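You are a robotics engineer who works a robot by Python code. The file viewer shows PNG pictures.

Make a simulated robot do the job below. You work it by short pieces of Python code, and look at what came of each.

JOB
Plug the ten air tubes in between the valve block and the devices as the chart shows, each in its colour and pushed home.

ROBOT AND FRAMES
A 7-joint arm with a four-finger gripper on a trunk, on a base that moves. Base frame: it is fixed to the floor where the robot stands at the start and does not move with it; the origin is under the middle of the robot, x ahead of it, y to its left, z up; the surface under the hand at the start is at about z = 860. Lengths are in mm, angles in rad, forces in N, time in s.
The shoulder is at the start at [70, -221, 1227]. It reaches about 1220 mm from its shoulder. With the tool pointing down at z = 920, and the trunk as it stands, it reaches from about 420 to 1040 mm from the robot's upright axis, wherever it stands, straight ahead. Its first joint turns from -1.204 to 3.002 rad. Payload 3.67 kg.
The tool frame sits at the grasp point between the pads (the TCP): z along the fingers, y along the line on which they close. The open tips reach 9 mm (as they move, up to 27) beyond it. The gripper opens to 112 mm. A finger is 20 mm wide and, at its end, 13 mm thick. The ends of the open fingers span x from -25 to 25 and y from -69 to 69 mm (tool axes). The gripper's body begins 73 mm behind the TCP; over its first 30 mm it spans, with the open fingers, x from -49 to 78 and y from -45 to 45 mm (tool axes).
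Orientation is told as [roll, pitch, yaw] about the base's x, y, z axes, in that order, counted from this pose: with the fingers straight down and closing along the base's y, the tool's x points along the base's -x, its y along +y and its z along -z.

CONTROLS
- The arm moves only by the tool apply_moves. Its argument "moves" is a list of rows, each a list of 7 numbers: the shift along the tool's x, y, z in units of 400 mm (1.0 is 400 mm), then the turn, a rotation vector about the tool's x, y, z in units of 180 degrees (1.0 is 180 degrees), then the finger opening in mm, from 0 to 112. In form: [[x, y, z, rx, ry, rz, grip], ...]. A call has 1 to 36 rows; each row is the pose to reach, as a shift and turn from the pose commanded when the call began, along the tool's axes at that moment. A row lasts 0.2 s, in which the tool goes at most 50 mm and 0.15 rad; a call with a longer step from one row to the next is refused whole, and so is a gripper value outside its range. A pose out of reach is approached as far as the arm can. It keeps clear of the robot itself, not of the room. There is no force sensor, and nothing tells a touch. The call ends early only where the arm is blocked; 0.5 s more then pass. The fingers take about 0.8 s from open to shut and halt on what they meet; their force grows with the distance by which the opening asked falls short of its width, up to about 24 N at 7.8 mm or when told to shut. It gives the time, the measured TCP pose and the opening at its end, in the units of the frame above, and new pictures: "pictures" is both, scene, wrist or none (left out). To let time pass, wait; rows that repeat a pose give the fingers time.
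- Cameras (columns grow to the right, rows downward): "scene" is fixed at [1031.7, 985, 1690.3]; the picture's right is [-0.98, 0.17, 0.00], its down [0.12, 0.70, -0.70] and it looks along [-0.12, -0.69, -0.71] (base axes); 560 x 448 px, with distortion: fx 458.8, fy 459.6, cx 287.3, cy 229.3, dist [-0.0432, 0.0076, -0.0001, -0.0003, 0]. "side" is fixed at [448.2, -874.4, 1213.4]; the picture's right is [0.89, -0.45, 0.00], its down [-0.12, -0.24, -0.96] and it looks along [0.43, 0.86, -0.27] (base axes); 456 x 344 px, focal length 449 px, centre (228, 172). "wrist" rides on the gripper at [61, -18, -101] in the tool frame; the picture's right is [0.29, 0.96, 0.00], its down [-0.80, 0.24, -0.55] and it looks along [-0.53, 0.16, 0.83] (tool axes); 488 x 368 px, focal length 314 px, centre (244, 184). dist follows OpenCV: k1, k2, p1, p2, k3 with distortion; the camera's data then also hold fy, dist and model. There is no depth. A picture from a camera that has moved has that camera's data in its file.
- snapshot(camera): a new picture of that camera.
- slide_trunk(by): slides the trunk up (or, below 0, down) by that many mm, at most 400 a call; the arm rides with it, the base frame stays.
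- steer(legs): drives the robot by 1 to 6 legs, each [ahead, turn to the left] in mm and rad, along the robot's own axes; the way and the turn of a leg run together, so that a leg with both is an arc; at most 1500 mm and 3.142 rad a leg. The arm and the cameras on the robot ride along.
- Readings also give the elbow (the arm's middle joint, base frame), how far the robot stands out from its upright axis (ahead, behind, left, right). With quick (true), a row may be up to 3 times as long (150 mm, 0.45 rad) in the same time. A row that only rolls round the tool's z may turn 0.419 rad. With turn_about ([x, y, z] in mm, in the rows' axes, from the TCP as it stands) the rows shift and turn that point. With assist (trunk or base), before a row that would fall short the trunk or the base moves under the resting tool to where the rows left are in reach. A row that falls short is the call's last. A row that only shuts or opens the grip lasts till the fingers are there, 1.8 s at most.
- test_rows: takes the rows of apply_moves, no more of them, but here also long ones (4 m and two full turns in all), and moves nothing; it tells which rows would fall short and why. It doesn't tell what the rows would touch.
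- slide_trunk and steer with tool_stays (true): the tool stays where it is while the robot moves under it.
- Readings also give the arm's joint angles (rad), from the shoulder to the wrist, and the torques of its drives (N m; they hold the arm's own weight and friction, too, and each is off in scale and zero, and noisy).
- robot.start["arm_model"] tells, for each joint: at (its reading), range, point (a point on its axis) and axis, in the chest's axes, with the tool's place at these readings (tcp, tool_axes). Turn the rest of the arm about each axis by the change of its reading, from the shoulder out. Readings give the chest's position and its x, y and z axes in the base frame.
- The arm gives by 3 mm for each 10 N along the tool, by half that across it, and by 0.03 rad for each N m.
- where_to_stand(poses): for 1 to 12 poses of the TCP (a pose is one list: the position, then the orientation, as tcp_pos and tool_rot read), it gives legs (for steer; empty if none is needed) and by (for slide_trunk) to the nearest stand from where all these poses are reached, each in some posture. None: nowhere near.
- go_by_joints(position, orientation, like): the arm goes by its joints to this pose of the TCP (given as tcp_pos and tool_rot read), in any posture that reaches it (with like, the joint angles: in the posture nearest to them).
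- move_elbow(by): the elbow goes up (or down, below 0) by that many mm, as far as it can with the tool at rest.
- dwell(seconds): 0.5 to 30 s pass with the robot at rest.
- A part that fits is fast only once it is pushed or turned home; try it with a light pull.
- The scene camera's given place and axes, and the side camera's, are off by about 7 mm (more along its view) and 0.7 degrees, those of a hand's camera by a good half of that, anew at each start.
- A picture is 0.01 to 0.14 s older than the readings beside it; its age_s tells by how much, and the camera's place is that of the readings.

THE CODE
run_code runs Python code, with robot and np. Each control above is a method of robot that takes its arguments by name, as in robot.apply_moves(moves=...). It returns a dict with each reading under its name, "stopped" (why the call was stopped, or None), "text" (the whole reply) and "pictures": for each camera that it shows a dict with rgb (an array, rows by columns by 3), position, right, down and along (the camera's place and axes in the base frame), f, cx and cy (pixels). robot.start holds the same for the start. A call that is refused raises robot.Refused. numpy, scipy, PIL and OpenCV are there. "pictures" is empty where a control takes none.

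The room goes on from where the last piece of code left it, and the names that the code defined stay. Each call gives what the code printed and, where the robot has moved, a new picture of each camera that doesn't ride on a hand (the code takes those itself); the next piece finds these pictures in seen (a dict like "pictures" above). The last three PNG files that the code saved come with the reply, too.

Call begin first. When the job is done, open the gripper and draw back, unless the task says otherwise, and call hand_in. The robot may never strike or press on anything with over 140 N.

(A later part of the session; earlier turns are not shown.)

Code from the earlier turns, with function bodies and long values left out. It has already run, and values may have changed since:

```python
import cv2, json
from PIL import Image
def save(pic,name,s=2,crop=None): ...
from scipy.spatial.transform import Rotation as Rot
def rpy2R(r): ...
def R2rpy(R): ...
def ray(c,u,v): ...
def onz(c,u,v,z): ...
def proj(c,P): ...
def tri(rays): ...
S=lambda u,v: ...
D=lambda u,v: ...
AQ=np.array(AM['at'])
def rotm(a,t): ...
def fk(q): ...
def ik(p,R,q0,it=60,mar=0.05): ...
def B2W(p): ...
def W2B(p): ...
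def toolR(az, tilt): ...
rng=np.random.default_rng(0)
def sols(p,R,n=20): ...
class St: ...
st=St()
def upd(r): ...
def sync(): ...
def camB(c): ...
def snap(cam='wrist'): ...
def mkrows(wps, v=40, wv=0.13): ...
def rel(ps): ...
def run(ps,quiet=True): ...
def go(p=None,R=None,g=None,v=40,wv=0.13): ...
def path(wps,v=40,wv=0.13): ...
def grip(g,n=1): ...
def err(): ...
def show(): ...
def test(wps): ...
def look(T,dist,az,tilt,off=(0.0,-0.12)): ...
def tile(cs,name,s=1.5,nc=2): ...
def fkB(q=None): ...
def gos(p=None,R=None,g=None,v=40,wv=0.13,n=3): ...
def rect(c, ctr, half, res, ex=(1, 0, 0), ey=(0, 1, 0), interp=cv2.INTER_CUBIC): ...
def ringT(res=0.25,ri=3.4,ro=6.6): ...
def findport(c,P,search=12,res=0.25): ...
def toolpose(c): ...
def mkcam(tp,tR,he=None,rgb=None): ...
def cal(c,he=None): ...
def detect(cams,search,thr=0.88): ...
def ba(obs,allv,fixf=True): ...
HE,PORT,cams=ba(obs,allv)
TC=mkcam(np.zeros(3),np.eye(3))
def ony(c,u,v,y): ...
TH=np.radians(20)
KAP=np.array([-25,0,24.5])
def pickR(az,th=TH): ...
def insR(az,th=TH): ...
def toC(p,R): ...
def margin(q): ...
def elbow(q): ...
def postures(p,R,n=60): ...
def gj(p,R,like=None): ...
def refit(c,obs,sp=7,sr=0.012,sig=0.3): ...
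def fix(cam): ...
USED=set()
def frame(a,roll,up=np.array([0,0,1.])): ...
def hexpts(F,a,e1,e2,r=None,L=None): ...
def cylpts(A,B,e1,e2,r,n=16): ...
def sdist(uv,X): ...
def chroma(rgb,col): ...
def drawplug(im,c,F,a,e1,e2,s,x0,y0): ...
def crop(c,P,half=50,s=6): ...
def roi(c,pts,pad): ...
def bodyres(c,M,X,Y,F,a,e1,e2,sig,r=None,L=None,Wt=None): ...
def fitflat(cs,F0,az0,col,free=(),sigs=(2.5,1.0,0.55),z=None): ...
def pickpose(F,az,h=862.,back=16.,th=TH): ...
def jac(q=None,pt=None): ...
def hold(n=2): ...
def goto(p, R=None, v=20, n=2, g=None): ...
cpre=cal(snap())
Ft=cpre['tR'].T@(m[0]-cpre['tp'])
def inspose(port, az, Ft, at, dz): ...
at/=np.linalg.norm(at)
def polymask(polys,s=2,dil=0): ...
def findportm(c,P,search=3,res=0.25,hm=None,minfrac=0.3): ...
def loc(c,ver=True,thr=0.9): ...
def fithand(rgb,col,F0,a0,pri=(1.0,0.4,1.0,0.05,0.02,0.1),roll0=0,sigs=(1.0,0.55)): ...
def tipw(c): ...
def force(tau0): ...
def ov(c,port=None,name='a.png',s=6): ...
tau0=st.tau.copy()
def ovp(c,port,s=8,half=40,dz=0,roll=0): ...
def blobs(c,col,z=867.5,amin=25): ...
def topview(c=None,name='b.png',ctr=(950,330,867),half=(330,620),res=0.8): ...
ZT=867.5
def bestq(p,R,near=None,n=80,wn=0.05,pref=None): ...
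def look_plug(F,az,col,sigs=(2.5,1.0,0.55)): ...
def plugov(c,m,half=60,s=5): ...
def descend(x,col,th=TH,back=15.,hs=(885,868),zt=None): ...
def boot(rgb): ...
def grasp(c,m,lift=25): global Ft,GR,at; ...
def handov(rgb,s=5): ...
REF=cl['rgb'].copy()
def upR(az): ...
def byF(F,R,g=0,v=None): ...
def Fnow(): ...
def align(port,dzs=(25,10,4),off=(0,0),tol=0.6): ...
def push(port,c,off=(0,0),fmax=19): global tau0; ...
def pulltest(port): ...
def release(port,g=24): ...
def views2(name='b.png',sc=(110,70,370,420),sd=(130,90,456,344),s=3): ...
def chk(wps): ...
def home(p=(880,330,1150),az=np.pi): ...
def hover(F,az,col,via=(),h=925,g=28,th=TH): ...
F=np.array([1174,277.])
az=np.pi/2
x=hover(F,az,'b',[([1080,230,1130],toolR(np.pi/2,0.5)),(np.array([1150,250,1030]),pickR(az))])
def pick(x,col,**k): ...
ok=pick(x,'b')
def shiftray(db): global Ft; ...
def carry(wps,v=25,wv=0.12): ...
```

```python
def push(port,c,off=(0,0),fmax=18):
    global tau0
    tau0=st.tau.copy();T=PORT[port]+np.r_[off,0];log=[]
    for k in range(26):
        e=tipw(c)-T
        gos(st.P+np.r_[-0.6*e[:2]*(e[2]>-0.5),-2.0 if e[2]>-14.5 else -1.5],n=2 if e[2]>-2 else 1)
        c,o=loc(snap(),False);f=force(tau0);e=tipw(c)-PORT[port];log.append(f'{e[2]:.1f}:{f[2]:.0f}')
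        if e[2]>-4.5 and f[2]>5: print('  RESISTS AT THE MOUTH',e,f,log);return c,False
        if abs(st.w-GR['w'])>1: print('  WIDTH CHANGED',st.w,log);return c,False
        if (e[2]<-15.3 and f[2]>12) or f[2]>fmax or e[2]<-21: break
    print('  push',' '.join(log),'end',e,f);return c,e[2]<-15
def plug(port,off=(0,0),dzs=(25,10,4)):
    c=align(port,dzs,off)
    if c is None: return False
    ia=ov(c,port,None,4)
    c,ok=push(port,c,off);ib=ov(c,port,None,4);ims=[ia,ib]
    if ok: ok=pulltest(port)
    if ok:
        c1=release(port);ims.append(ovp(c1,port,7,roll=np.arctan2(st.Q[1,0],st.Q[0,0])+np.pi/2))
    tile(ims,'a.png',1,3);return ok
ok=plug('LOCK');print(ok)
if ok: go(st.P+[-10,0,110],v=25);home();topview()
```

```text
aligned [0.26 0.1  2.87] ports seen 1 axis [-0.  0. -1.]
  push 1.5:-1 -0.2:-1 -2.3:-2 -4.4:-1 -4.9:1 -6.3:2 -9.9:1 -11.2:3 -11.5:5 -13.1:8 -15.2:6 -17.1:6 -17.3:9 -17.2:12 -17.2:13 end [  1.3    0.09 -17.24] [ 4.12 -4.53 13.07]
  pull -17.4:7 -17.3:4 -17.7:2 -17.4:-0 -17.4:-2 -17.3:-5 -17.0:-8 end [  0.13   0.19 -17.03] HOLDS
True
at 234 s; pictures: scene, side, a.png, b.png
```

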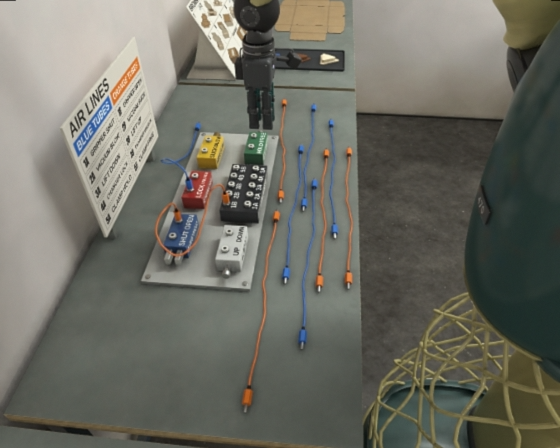

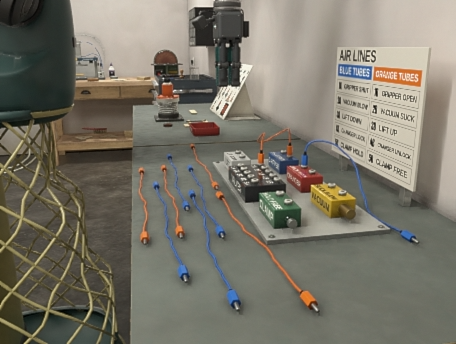

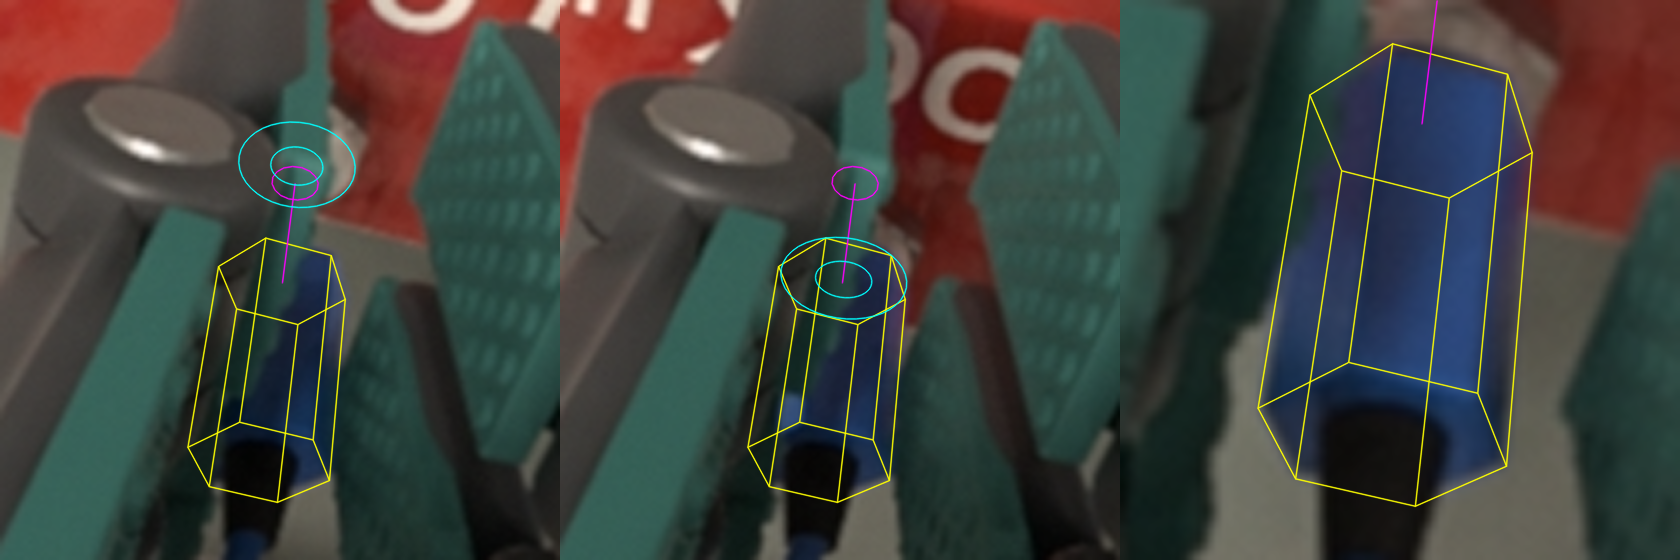

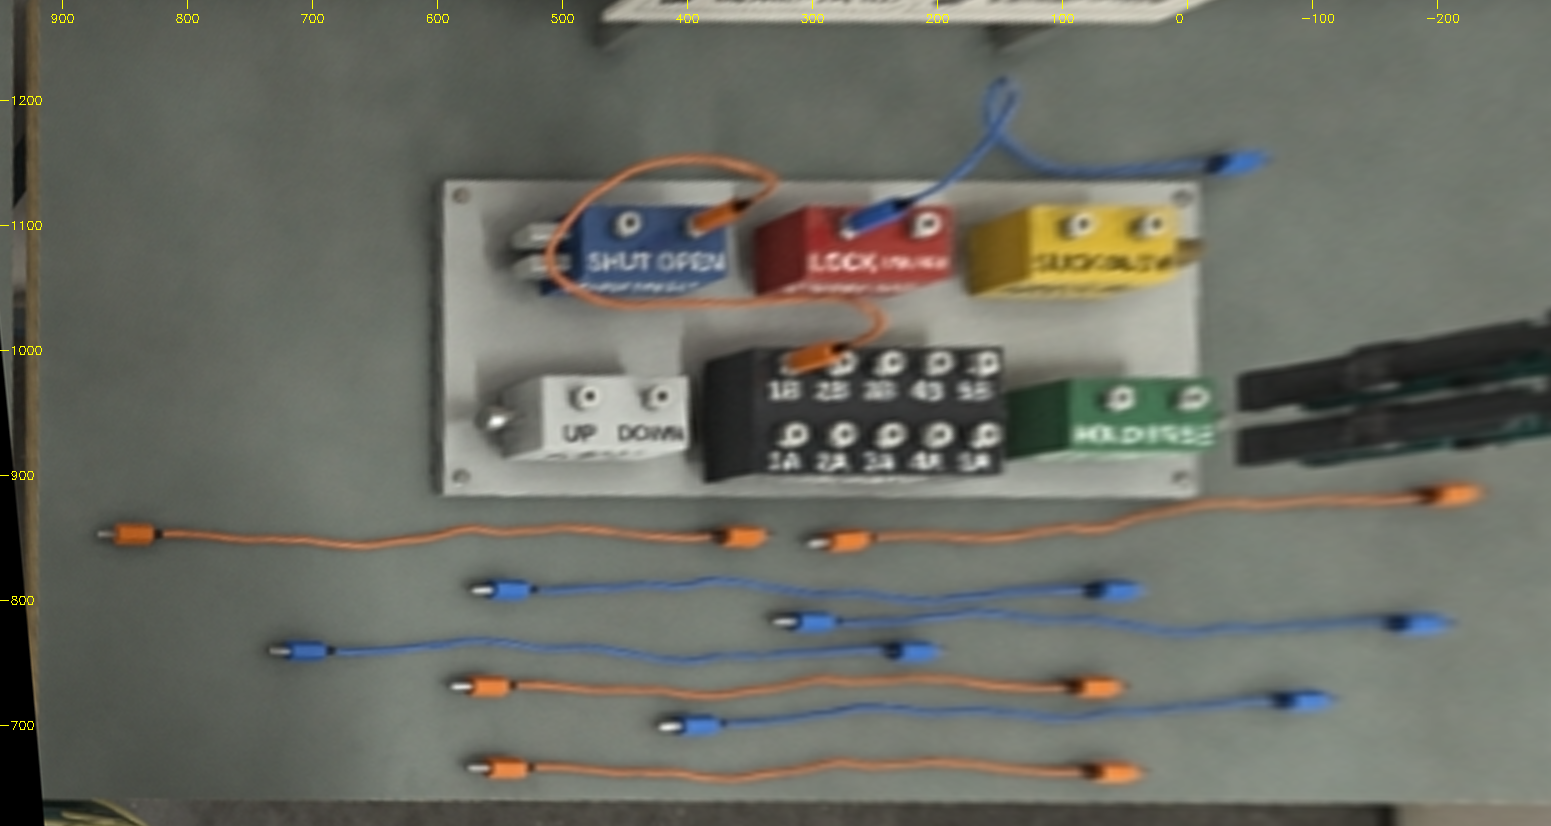

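```python
def descend(x,col,th=TH,back=15.,hs=(885,868),zt=None):
    zt=ZT if zt is None else zt;dzt=zt-ZT;H=862.5+dzt
    for h in hs:
        p,R=pickpose(x[:2],x[2],h+dzt,back,th)
        if not goto(p,R,v=15,n=2): return None
        c=cal(snap());x,m,e=fitflat([c],x[:2],x[2],col,z=zt);yt=c['tR'].T@(m[0]-c['tp']);print('  h',h,x[:3],'e %.2f'%e,'in tool',yt)
        if abs(yt[1])>4 and h>880:
            p,R=pickpose(x[:2],x[2],h+dzt,back,th);goto(p,R,v=15,n=2);c=cal(snap());x,m,e=fitflat([c],x[:2],x[2],col,z=zt)
    tau0=st.tau.copy();Kz=lambda c:(c['tp']+c['tR']@KAP)[2];Kc=lambda:(st.P+st.Q@KAP)[2];offs=[Kz(c)-Kc()]
    for k in range(4):
        p,R=pickpose(x[:2],x[2],H,back,th)
        d=p-c['tp'];d[2]=H-np.mean(offs)-Kc();dR=R@c['tR'].T;ang=np.linalg.norm(Rot.from_matrix(dR).as_rotvec())
        if k and np.abs(d).max()<1.0 and ang<0.025: break
        gos(st.P+d*(1 if k==0 else 0.8),dR@st.Q if ang>0.02 else None,v=5,n=2);c=cal(snap());offs.append(Kz(c)-Kc())
        kz=Kz(c);c=mkcam(c['tp']+[0,0,0.6*(np.mean(offs)-offs[-1])],c['tR'],None,c['rgb'])
        x,m,e=fitflat([c],x[:2],x[2],col,sigs=(1.5,0.55),z=zt)
        dt=st.tau-tau0;print('  low K %.1f/%.1f'%(kz,Kz(c)),x[:3],'e %.2f'%e,'in tool',c['tR'].T@(m[0]-c['tp']),'dt',dt[4:6])
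        if np.abs(dt[4:6]).max()>0.45: gos(st.P+[0,0,1.5],n=2);c=cal(snap());x,m,e=fitflat([c],x[:2],x[2],col,sigs=(1.0,0.55),z=zt);print('  touched, rose; K',Kz(c));break
    return c,x,m
F=np.array([885,-228.]);az=-np.pi/2
x=hover(F,az,'o',[([870,-100,1120],toolR(-np.pi/2,0.5))])
```

```text
t 239.0 p [ 887.86 -196.26  957.4 ] err [2.86 2.26 0.53] [-1.27  1.36 -1.76] w 28.3 q [ 1.83  0.35 -0.57  1.59 -1.97 -0.7  -0.04]
  elbow [ 843.92  264.44 1439.75]
  hover fit [ 887.04 -219.45   -1.49] e 0.11
at 239 s; pictures: scene, side, w.png
```

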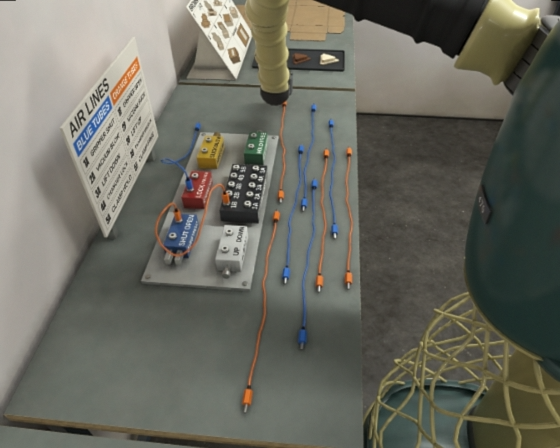

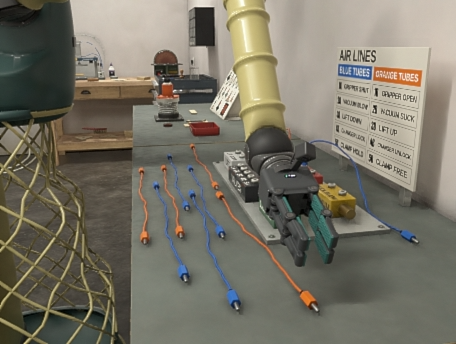

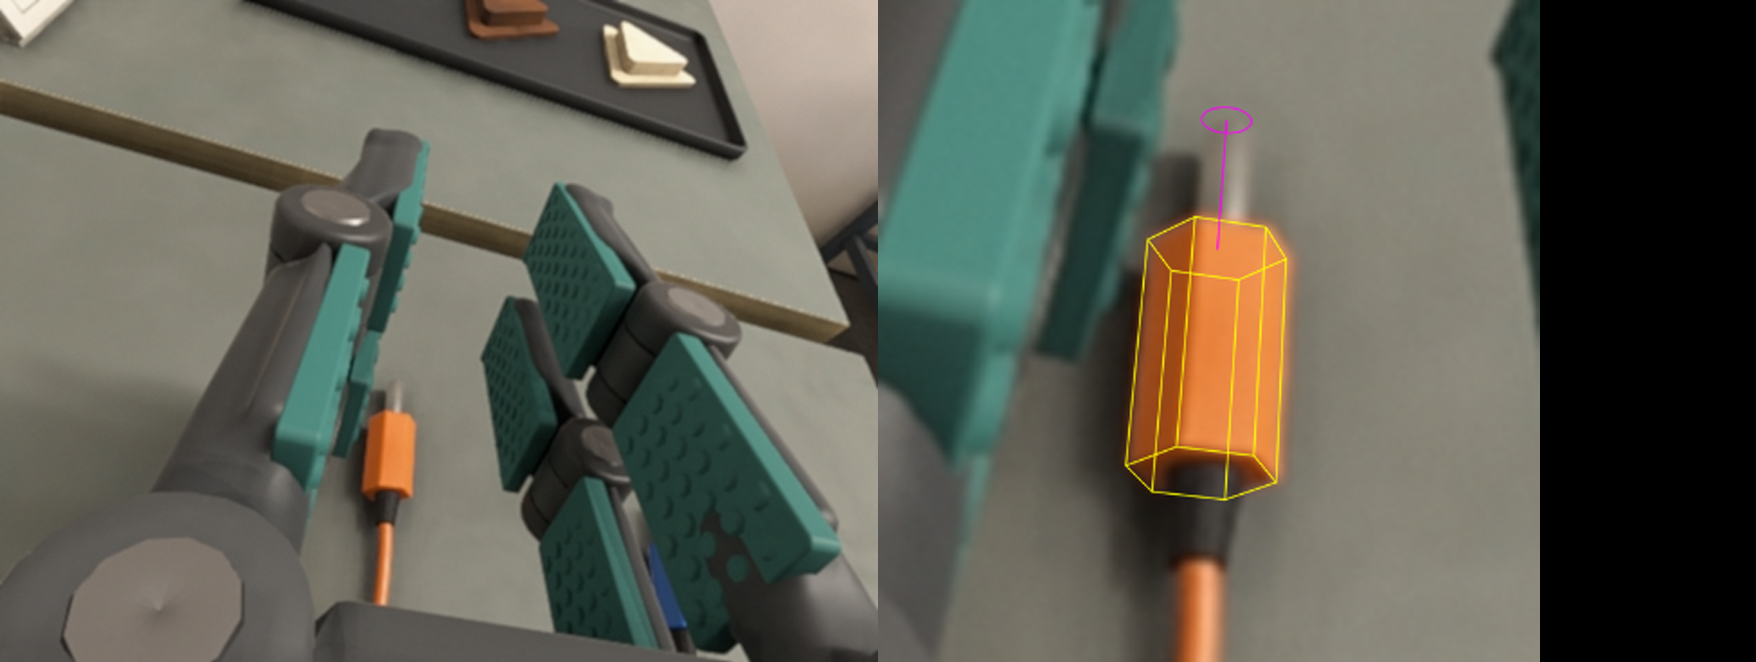

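```python
ok=pick(x,'o');print(ok)
if ok: carry([byF([900,-170,980],st.Q),byF([980,-20,1030],upR(-np.pi/2)),byF([1050,160,1040],upR(-np.pi*0.85)),byF(PORT['UNLOCK']+[0,0,90],upR(np.pi)),byF(PORT['UNLOCK']+[0,0,60],upR(np.pi))])
```

```text
h 885 [ 885.7  -219.55   -1.5 ] e 0.07 in tool [-36.    -1.48  43.47]
  h 868 [ 886.09 -220.07   -1.5 ] e 0.09 in tool [-21.04  -0.93  38.79]
  low K 861.8/862.0 [ 887.01 -218.54   -1.49] e 0.09 in tool [-15.34  -0.08  35.13] dt [-0.14 -0.09]
  low K 862.5/862.5 [ 886.8  -218.73   -1.5 ] e 0.09 in tool [-14.89   0.11  37.75] dt [ 0.05 -0.01]
  Ft [-14.89   0.11  37.75] [ 0.34 -0.    0.94]
  width 15.8
True
t 255.5 p [1052.01  270.84 1008.6 ] err [-0.25  1.27  0.02] [1.88 1.47 2.48] w 15.8 q [ 2.31  0.33 -0.13  1.88 -0.05 -0.06 -0.3 ]
  elbow [ 759.43  288.68 1646.22]
  loc SUCK(0.6,-0.6|1.0) corr [-0.29  0.3  -0.43] res 0.01
at 255 s; pictures: scene, side, a.png, w.png, b.png
```

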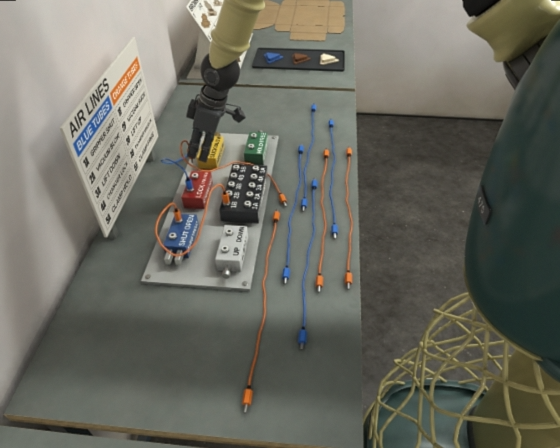

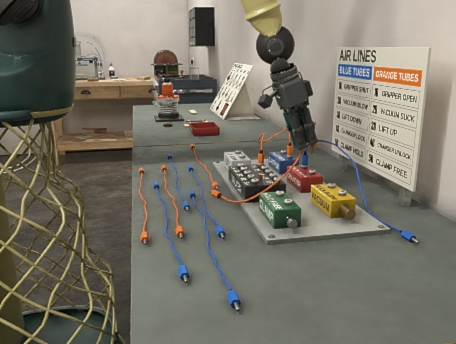

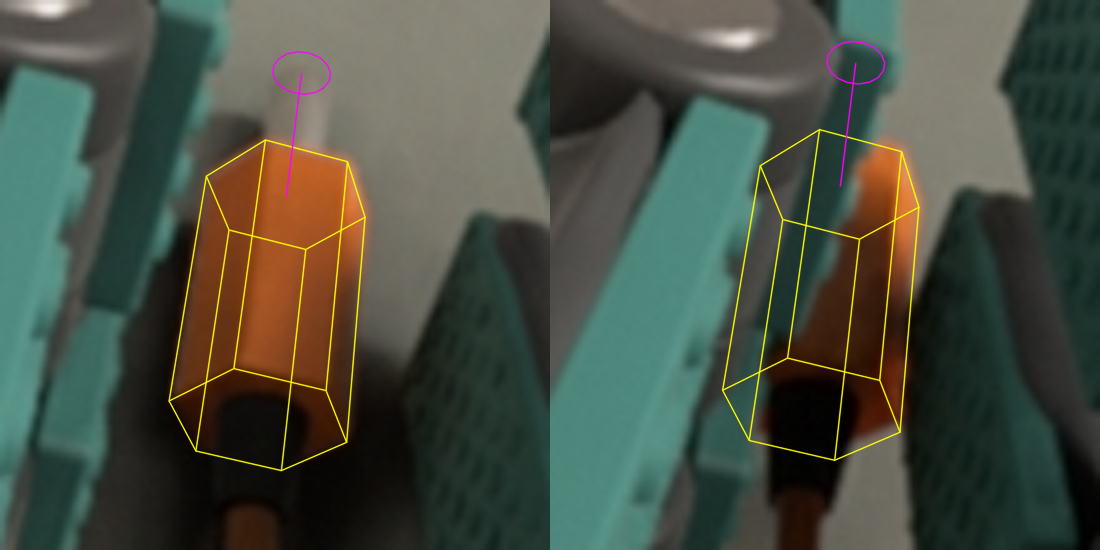

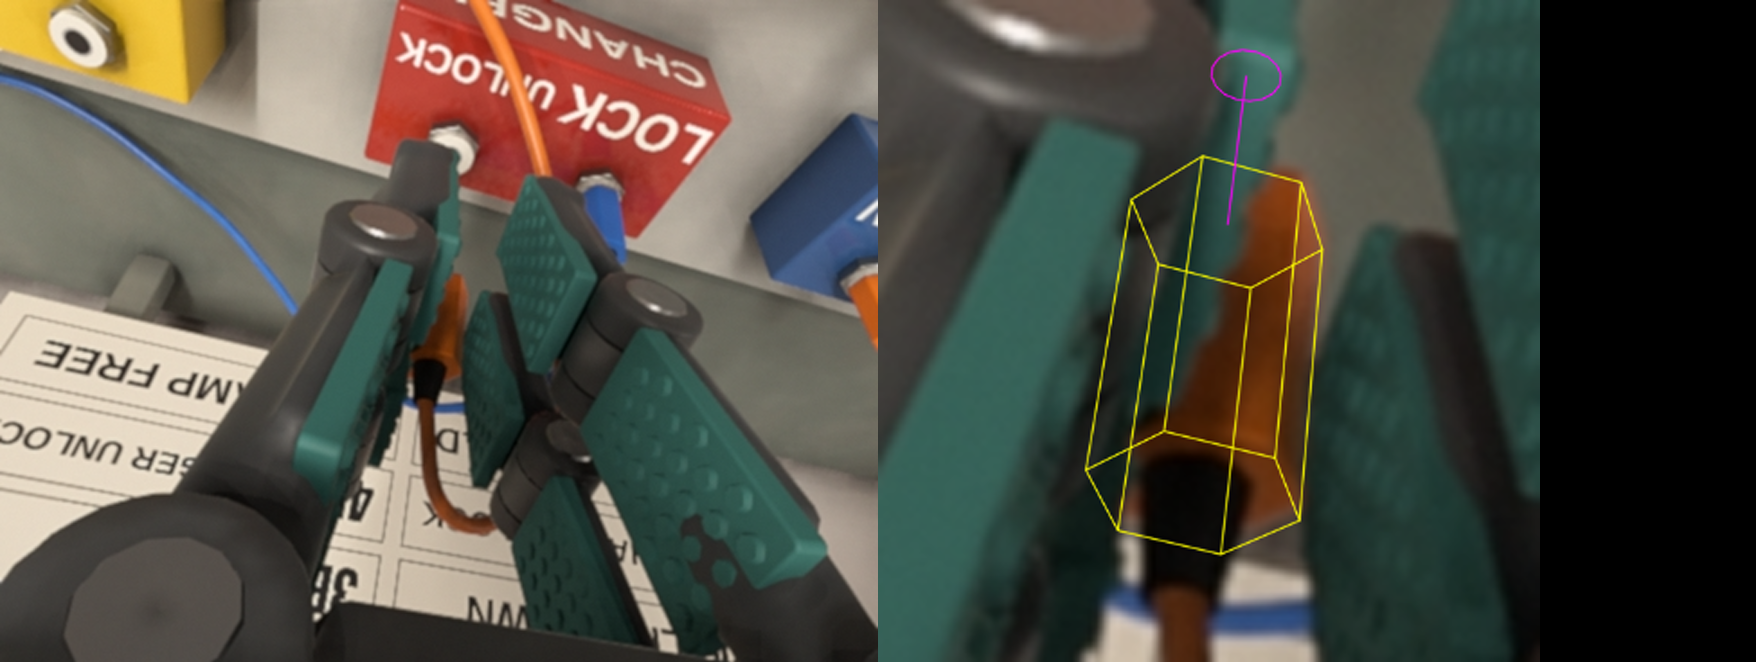

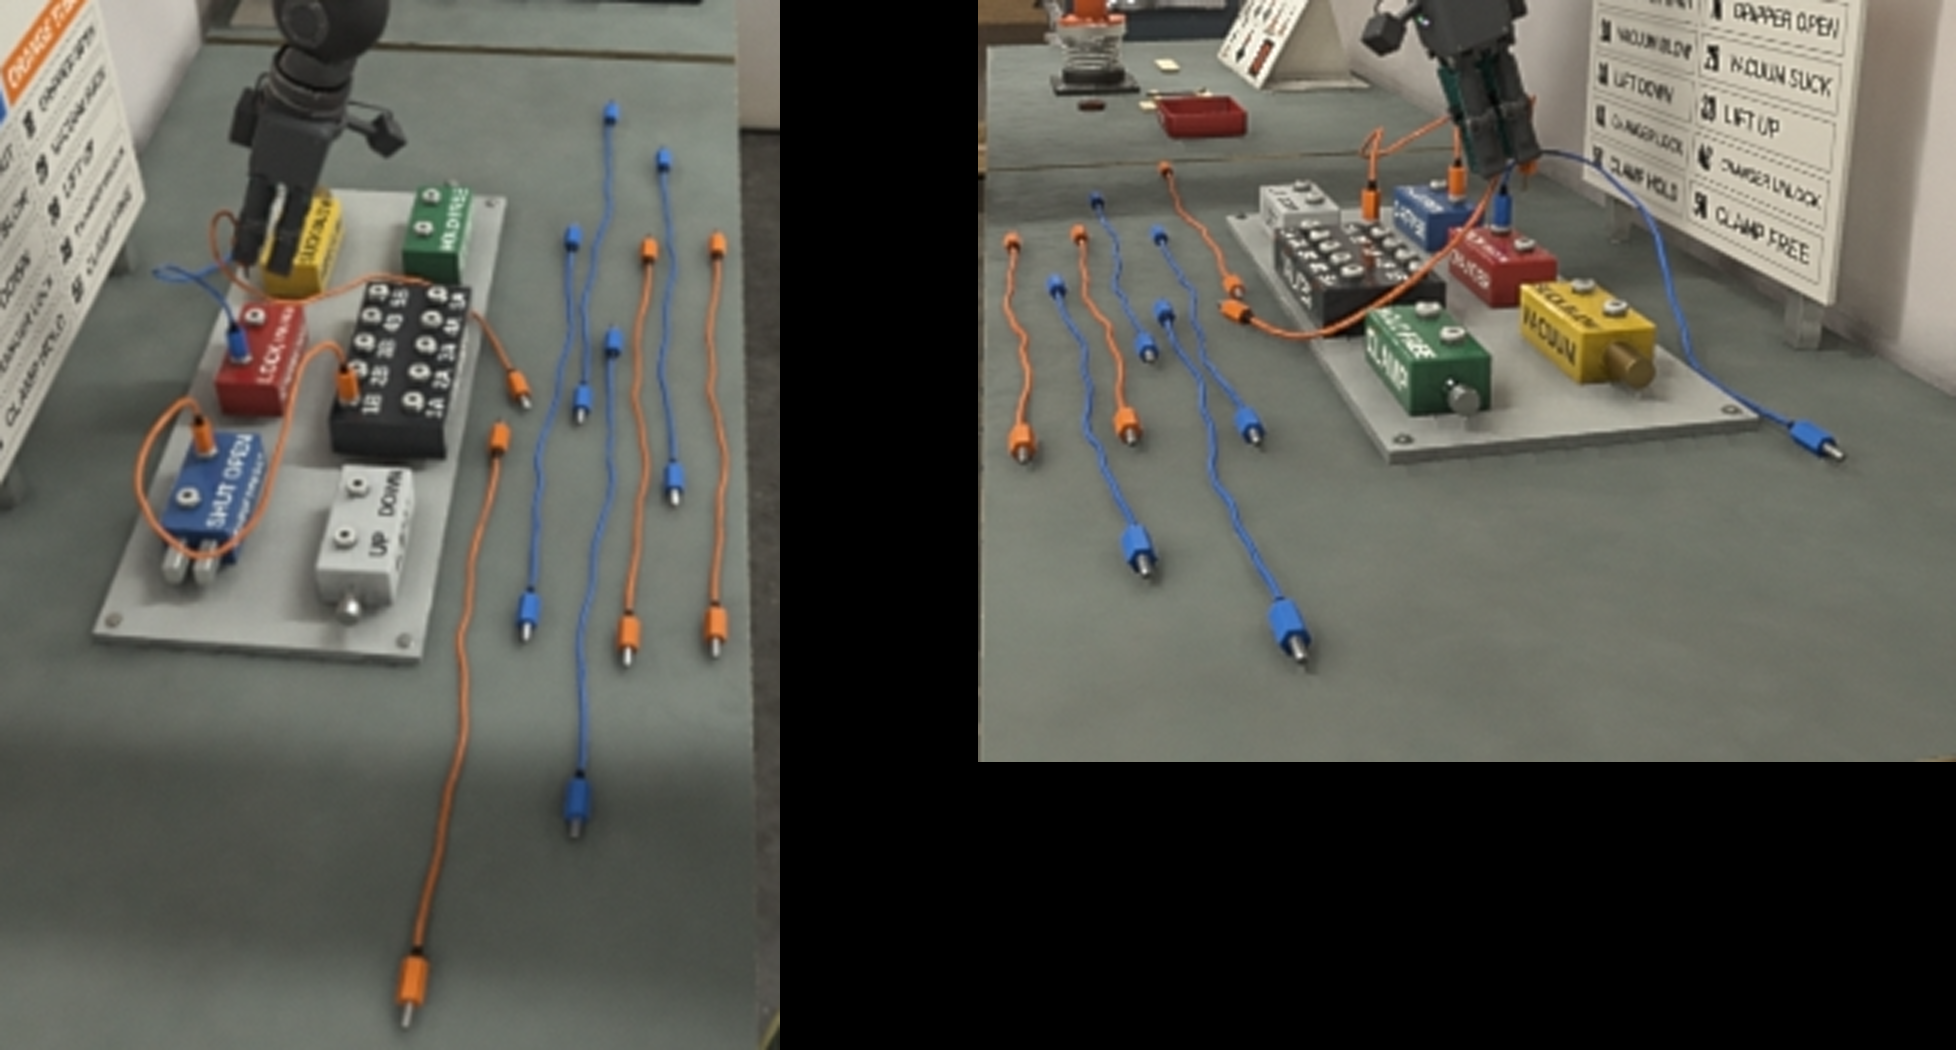

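```python
ok=plug('UNLOCK');print(ok)
if ok:
    c=snap();go(st.P+[-20,0,40],v=15);c2=snap();go(st.P+[-10,0,70],v=25);home();views2();tile([c,c2],'w.png',1.8,2)
```

```text
aligned [-0.1   0.1   2.58] ports seen 1 axis [-0.  0. -1.]
  push 1.1:-1 -1.2:-0 -2.8:0 -3.6:-0 -5.8:2 -6.7:1 -8.7:2 -9.2:3 -10.6:6 -11.3:8 -14.0:8 -15.8:6 -15.9:10 -16.7:11 -16.4:13 end [  0.8    0.12 -16.36] [ 0.99 -4.61 12.82]
  pull -16.0:9 -16.2:3 -16.6:2 -16.4:-1 -16.4:-3 -16.3:-8 end [  0.02  -0.22 -16.33] HOLDS
True
at 277 s; pictures: scene, side, a.png, b.png, w.png
```

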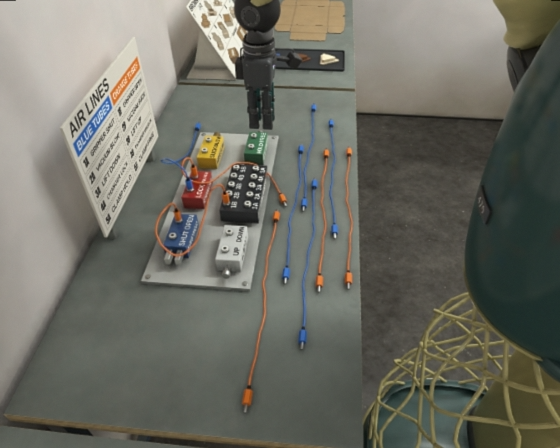

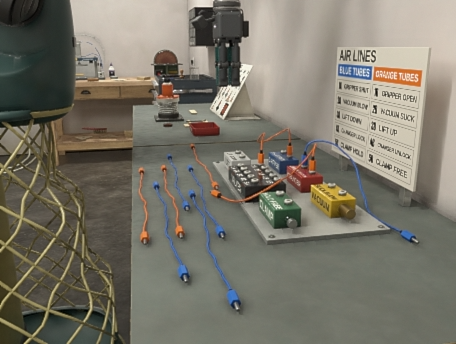

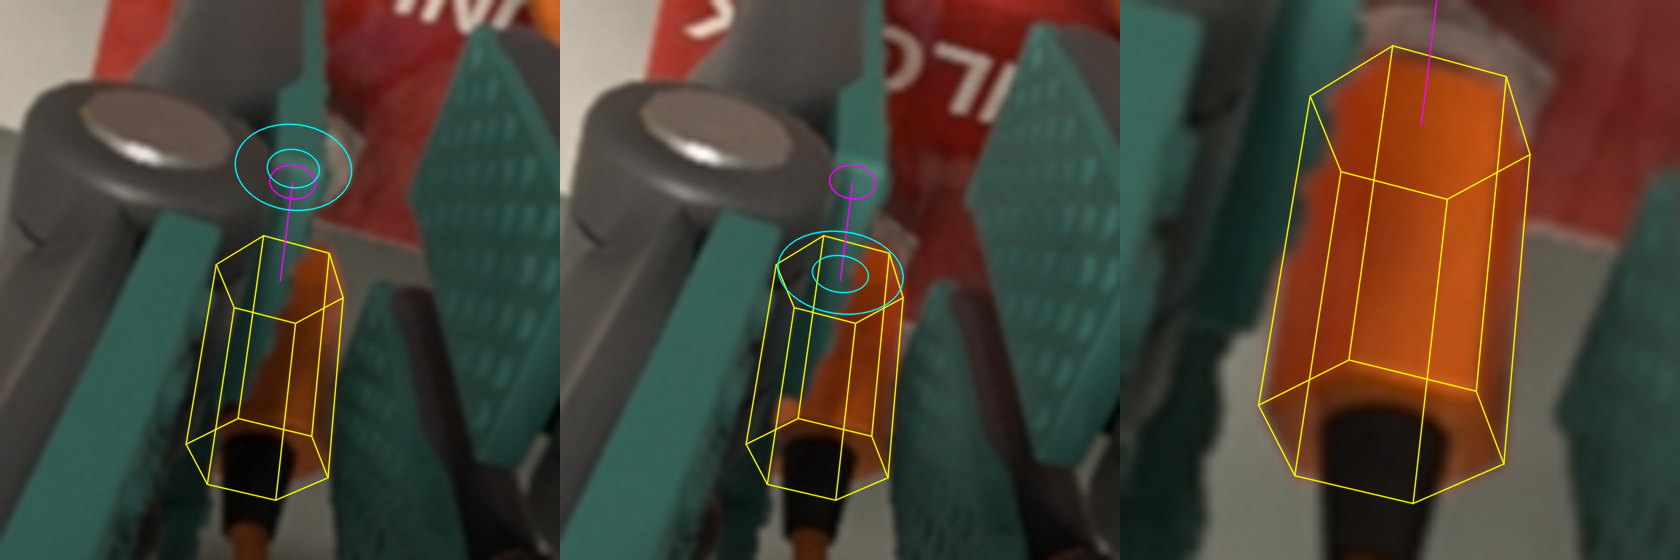

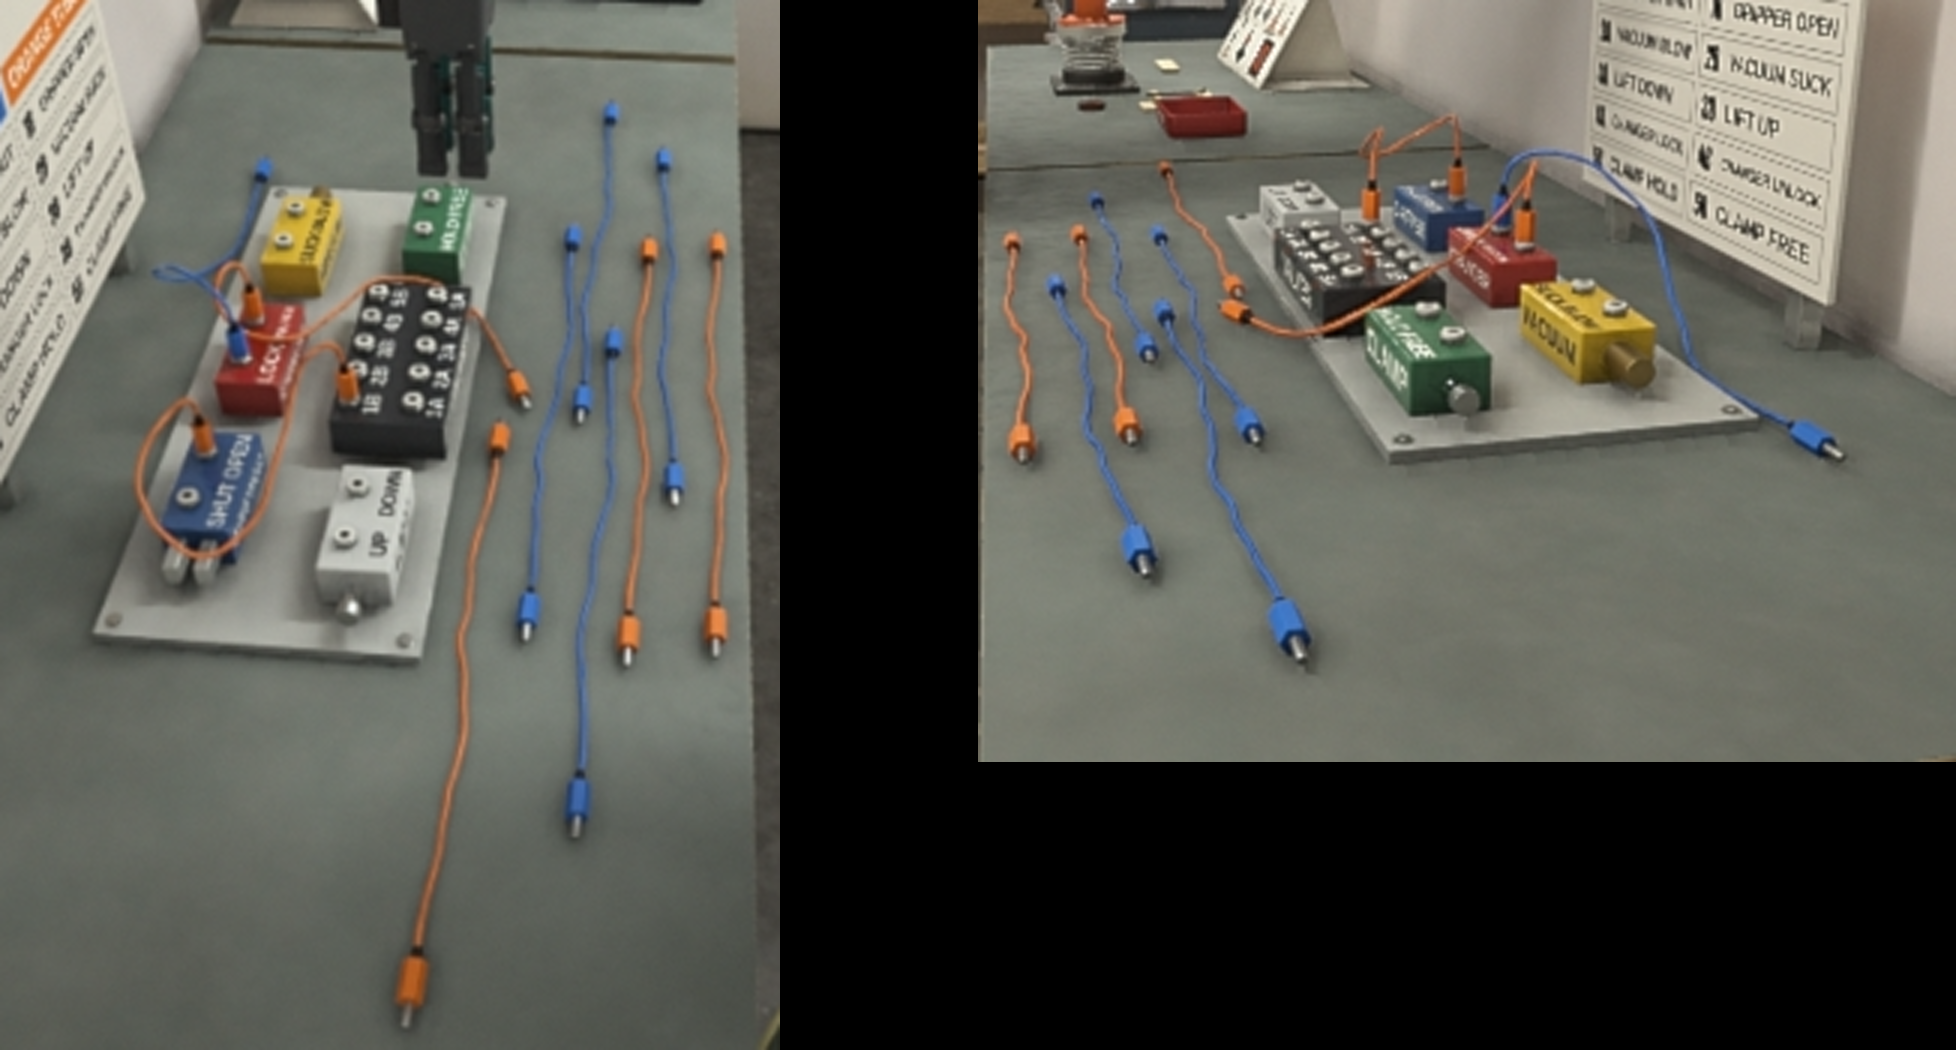

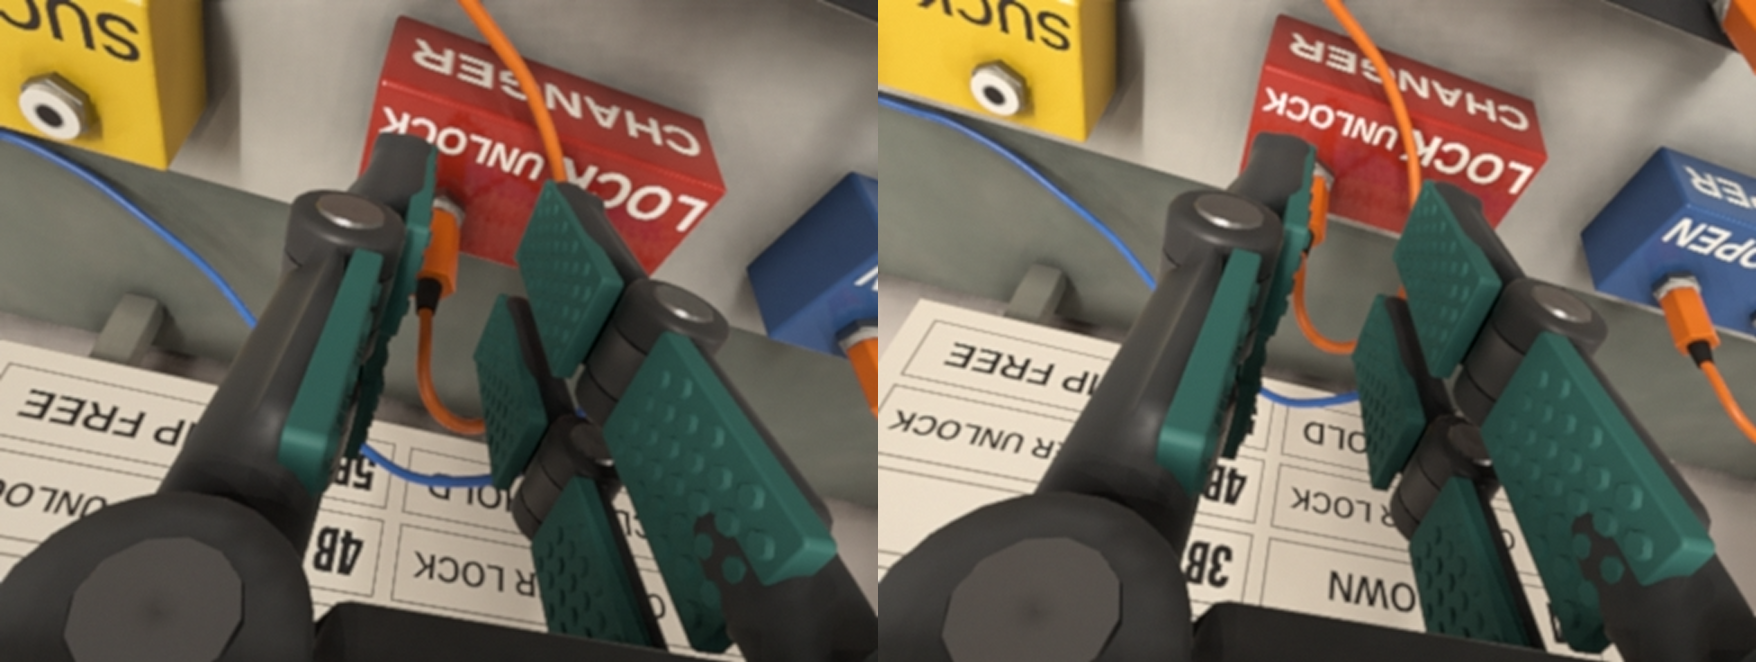

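```python
BOX={'valve':((893,203,860),(990,391,912)),'clamp':((910,42,860),(966,151,912)),'clamprod':((928,8,860),(950,42,902)),'lift':((911,442,860),(967,552,912)),'liftrod':((929,552,860),(951,587,902)),
'vac':((1040,72,860),(1096,181,912)),'vacn':((1056,42,860),(1080,72,902)),'chg':((1040,242,860),(1096,351,912)),'grp':((1041,412,860),(1097,555,912)),'plate':((883,-6,860),(1137,595,870)),'chart':((1235,86,910),(1245,510,1215)),'foot1':((1233,128,860),(1265,150,912)),'foot2':((1233,446,860),(1265,468,912)),'wall':((1280,-3000,0),(1400,3000,3000))}
def grid(x,y,z,n=5): return np.stack(np.meshgrid(np.linspace(*x,n),np.linspace(*y,n),np.linspace(*z,2*n)),-1).reshape(-1,3)
def handpts(w):
    t=np.linspace(0,2*np.pi,24);sp=rng.normal(size=(300,3));sp/=np.linalg.norm(sp,axis=1)[:,None]
    P=[grid((-25,25),(s*w/2,s*(w/2+13)),(-22,24.5)) for s in(1,-1)]+[grid((-28,28),(-w/2-20,w/2+20),(-40,-22)),grid((-26,26),(-42,42),(-73,-55)),grid((-36,36),(-45,45),(-140,-73),9),grid((-49,-36),(-21,21),(-128,-85)),grid((48,86),(-42,-2),(-125,-85))]
    P+=[np.stack([36*np.cos(t),36*np.sin(t),z+0*t],1) for z in(-150,-170,-190)]+[sp*48+[0,0,-221.5]]
    return np.concatenate(P)
def clear(p,R,w=28,skip=()):
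    P=p+handpts(w)@R.T;B=dict(BOX)
    for k,v in PORT.items(): B[k]=(v-[10,10,10],v+[10,10,0]) if k not in USED else (v-[8,8,10],v+[8,8,34])
    out={}
    for k,(lo,hi) in B.items():
        if k in skip: continue
        d=np.maximum(np.array(lo)-P,P-np.array(hi));dd=np.where(d.max(1)<0,d.max(1),np.linalg.norm(np.maximum(d,0),axis=1));out[k]=round(float(dd.min()),1)
    return sorted(out.items(),key=lambda t:t[1])[:3]
def peek(T,az=np.pi,ti=20,d=280,half=(110,150),z=867.5,name='a.png'):
    p,R=look([T[0],T[1],z],d,az,ti);print(p);gos(p,R,g=112);c=cal(snap())
    im=rect(c,(T[0],T[1],z),(half[1],half[0]),0.25,ex=(0,-1,0),ey=(-1,0,0)).copy()
    for V in range(-300,1000,20):
        x=int((T[1]+half[1]-V)/.25);cv2.line(im,(x,0),(x,8),(255,255,0),1);cv2.putText(im,str(V),(x-12,22),0,0.4,(255,255,0))
    for U in range(600,1300,20):
        y=int((T[0]+half[0]-U)/.25);cv2.line(im,(0,y),(8,y),(255,255,0),1);cv2.putText(im,str(U),(10,y+4),0,0.4,(255,255,0))
    Image.fromarray(im).save(name);return c
c=peek((850,270))
x,m,e=fitflat([c],(835,296),np.radians(108),'o',sigs=(4,2,1,.55));print(x,np.degrees(x[2]),e)
for a_ in (x[2],np.radians(100),np.radians(95),np.radians(90)):
    for th in(20,30): print(np.degrees(a_).round(),th,clear(*pickpose(x[:2],a_,862.5,15,np.radians(th))))
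```

```text
[ 845.    251.38 1027.93]
[837.04 301.62   1.94 867.5    0.     8.    26.     0.  ] 111.30883547265287 0.08535418067491361
111.0 20 [('valve', -19.3), ('5A', -4.0), ('clamp', -2.7)]
111.0 30 [('valve', -10.6), ('5A', -3.2), ('plate', 9.0)]
100.0 20 [('valve', -3.8), ('clamp', -1.5), ('plate', 6.0)]
100.0 30 [('valve', -3.1), ('5A', 12.8), ('plate', 13.4)]
95.0 20 [('valve', 2.3), ('plate', 8.9), ('clamp', 13.0)]
95.0 30 [('valve', 2.3), ('plate', 15.0), ('5A', 21.2)]
90.0 20 [('valve', 11.2), ('plate', 13.2), ('clamp', 28.0)]
90.0 30 [('valve', 11.1), ('plate', 17.8), ('5A', 30.0)]
at 279 s; pictures: scene, side, a.png
```

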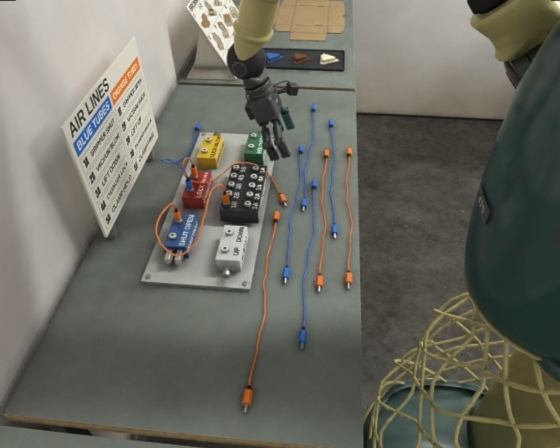

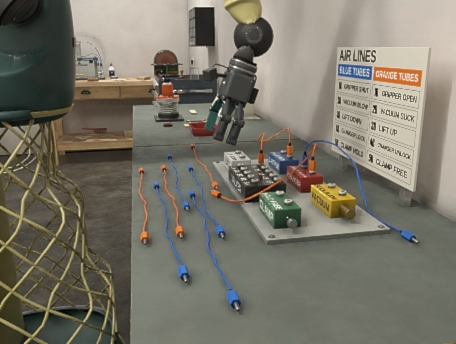

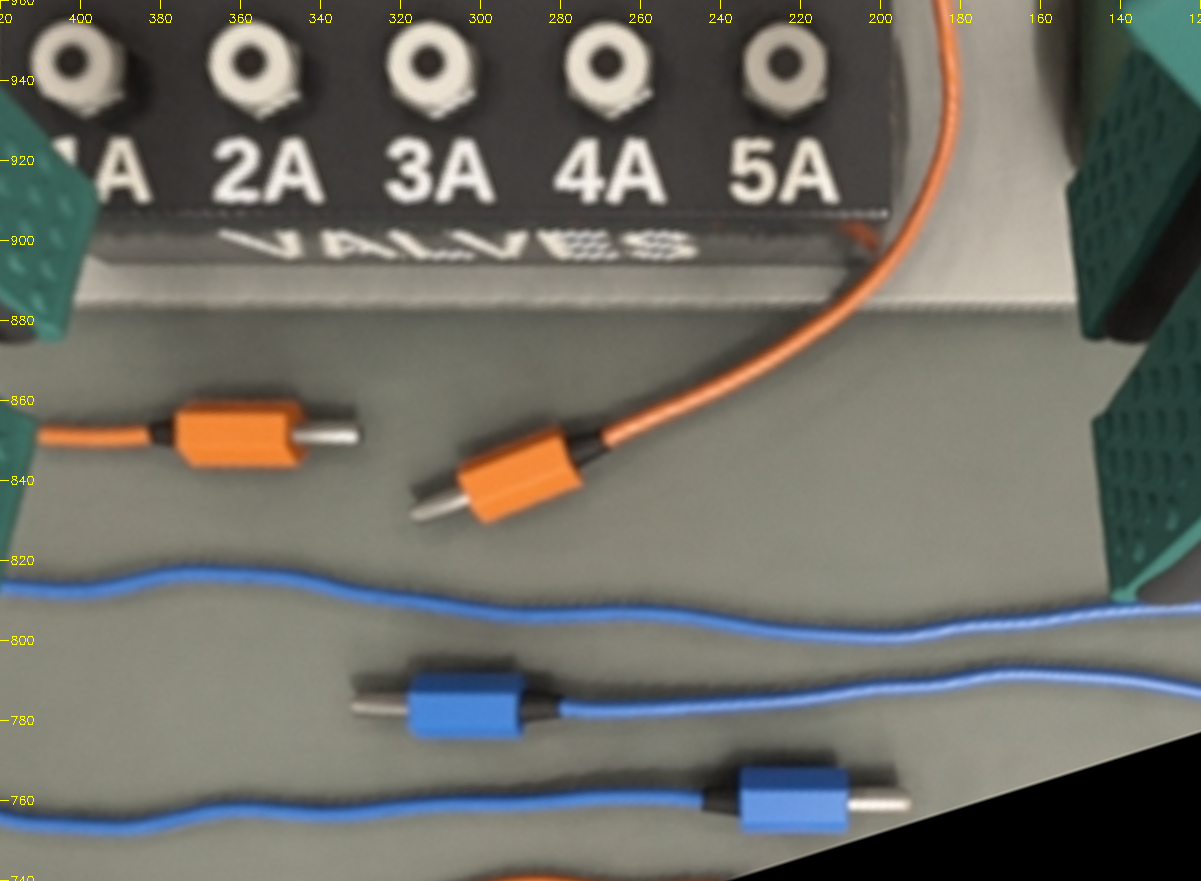

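```python
def bootpos(rgb,F,a,col):
    t=dict(TC,rgb=rgb);b=np.array([a[2],0,-a[0]]);b/=np.linalg.norm(b)
    s=np.arange(18,46,0.1);v=[]
    f=rgb.astype(np.float32);M=(f[...,0]-f[...,2]) if col=='o' else (f[...,2]-f[...,0]);M=M/(f.sum(2)+12)
    for dy in(-0.8,0,0.8):
        uv=proj(t,F-s[:,None]*a+3*b+[0,dy-0.4,0]).astype(np.float32)-0.5
        v.append(cv2.remap(M,uv[None,:,0],uv[None,:,1],cv2.INTER_LINEAR)[0])
    v=np.mean(v,0);i=np.argmin(cv2.blur(v[None],(50,1))[0][40:220])+40;lo=np.median(v[i-15:i+15])
    hi0=np.median(v[max(0,i-100):max(5,i-70)]);hi1=np.percentile(v[min(i+60,len(v)-10):],60)
    i0=i
    while i0>0 and v[i0]<(lo+hi0)/2: i0-=1
    i1=i
    while i1<len(v)-1 and v[i1]<(lo+hi1)/2: i1+=1
    return np.round([s[i0],s[i1]],1)
print(bootpos(GR['rgb'],Ft,at,'o'),bootpos(REF,np.array([-15.92,0,38.35]),at,'o'),bootpos(cpre['rgb'],np.array([-15.92,0.55,38.35]),at,'o'))
x0=x.copy();Fm=x[:2]-20*np.array([np.cos(x[2]),np.sin(x[2])]);AZ=np.radians(91);Fg=Fm+20*np.array([np.cos(AZ),np.sin(AZ)]);print(Fg,clear(*pickpose(Fg,AZ,862.5,15),30))
go([860,260,1100],toolR(np.pi*0.7,0.3),32)
p,R=pickpose(Fg,AZ,930,15);gos(p,R,32);show();print(elbow(st.q))
c,x,m,e=look_plug(x0[:2],x0[2],'o');print(x,e);tile([c['rgb'],cv2.resize(plugov(c,m),(368,368))],'w.png',1.8,2)
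```

```text
[25.3 35.1] [27.2 37.2] [27.  36.8]
[843.96 302.98] [('valve', 2.3), ('plate', 6.3), ('clamp', 18.0)]
t 283.0 p [845.68 273.64 962.4 ] err [1.2  0.13 0.53] [4.21 4.14 4.43] w 32.0 q [ 2.11  0.84 -0.15  1.76  0.6  -1.21  0.32]
[ 686.56   73.75 1489.24]
[836.58 302.66   1.94 867.5    0.     8.    26.     0.  ] 0.1018639523633567
at 283 s; pictures: scene, side, w.png
```

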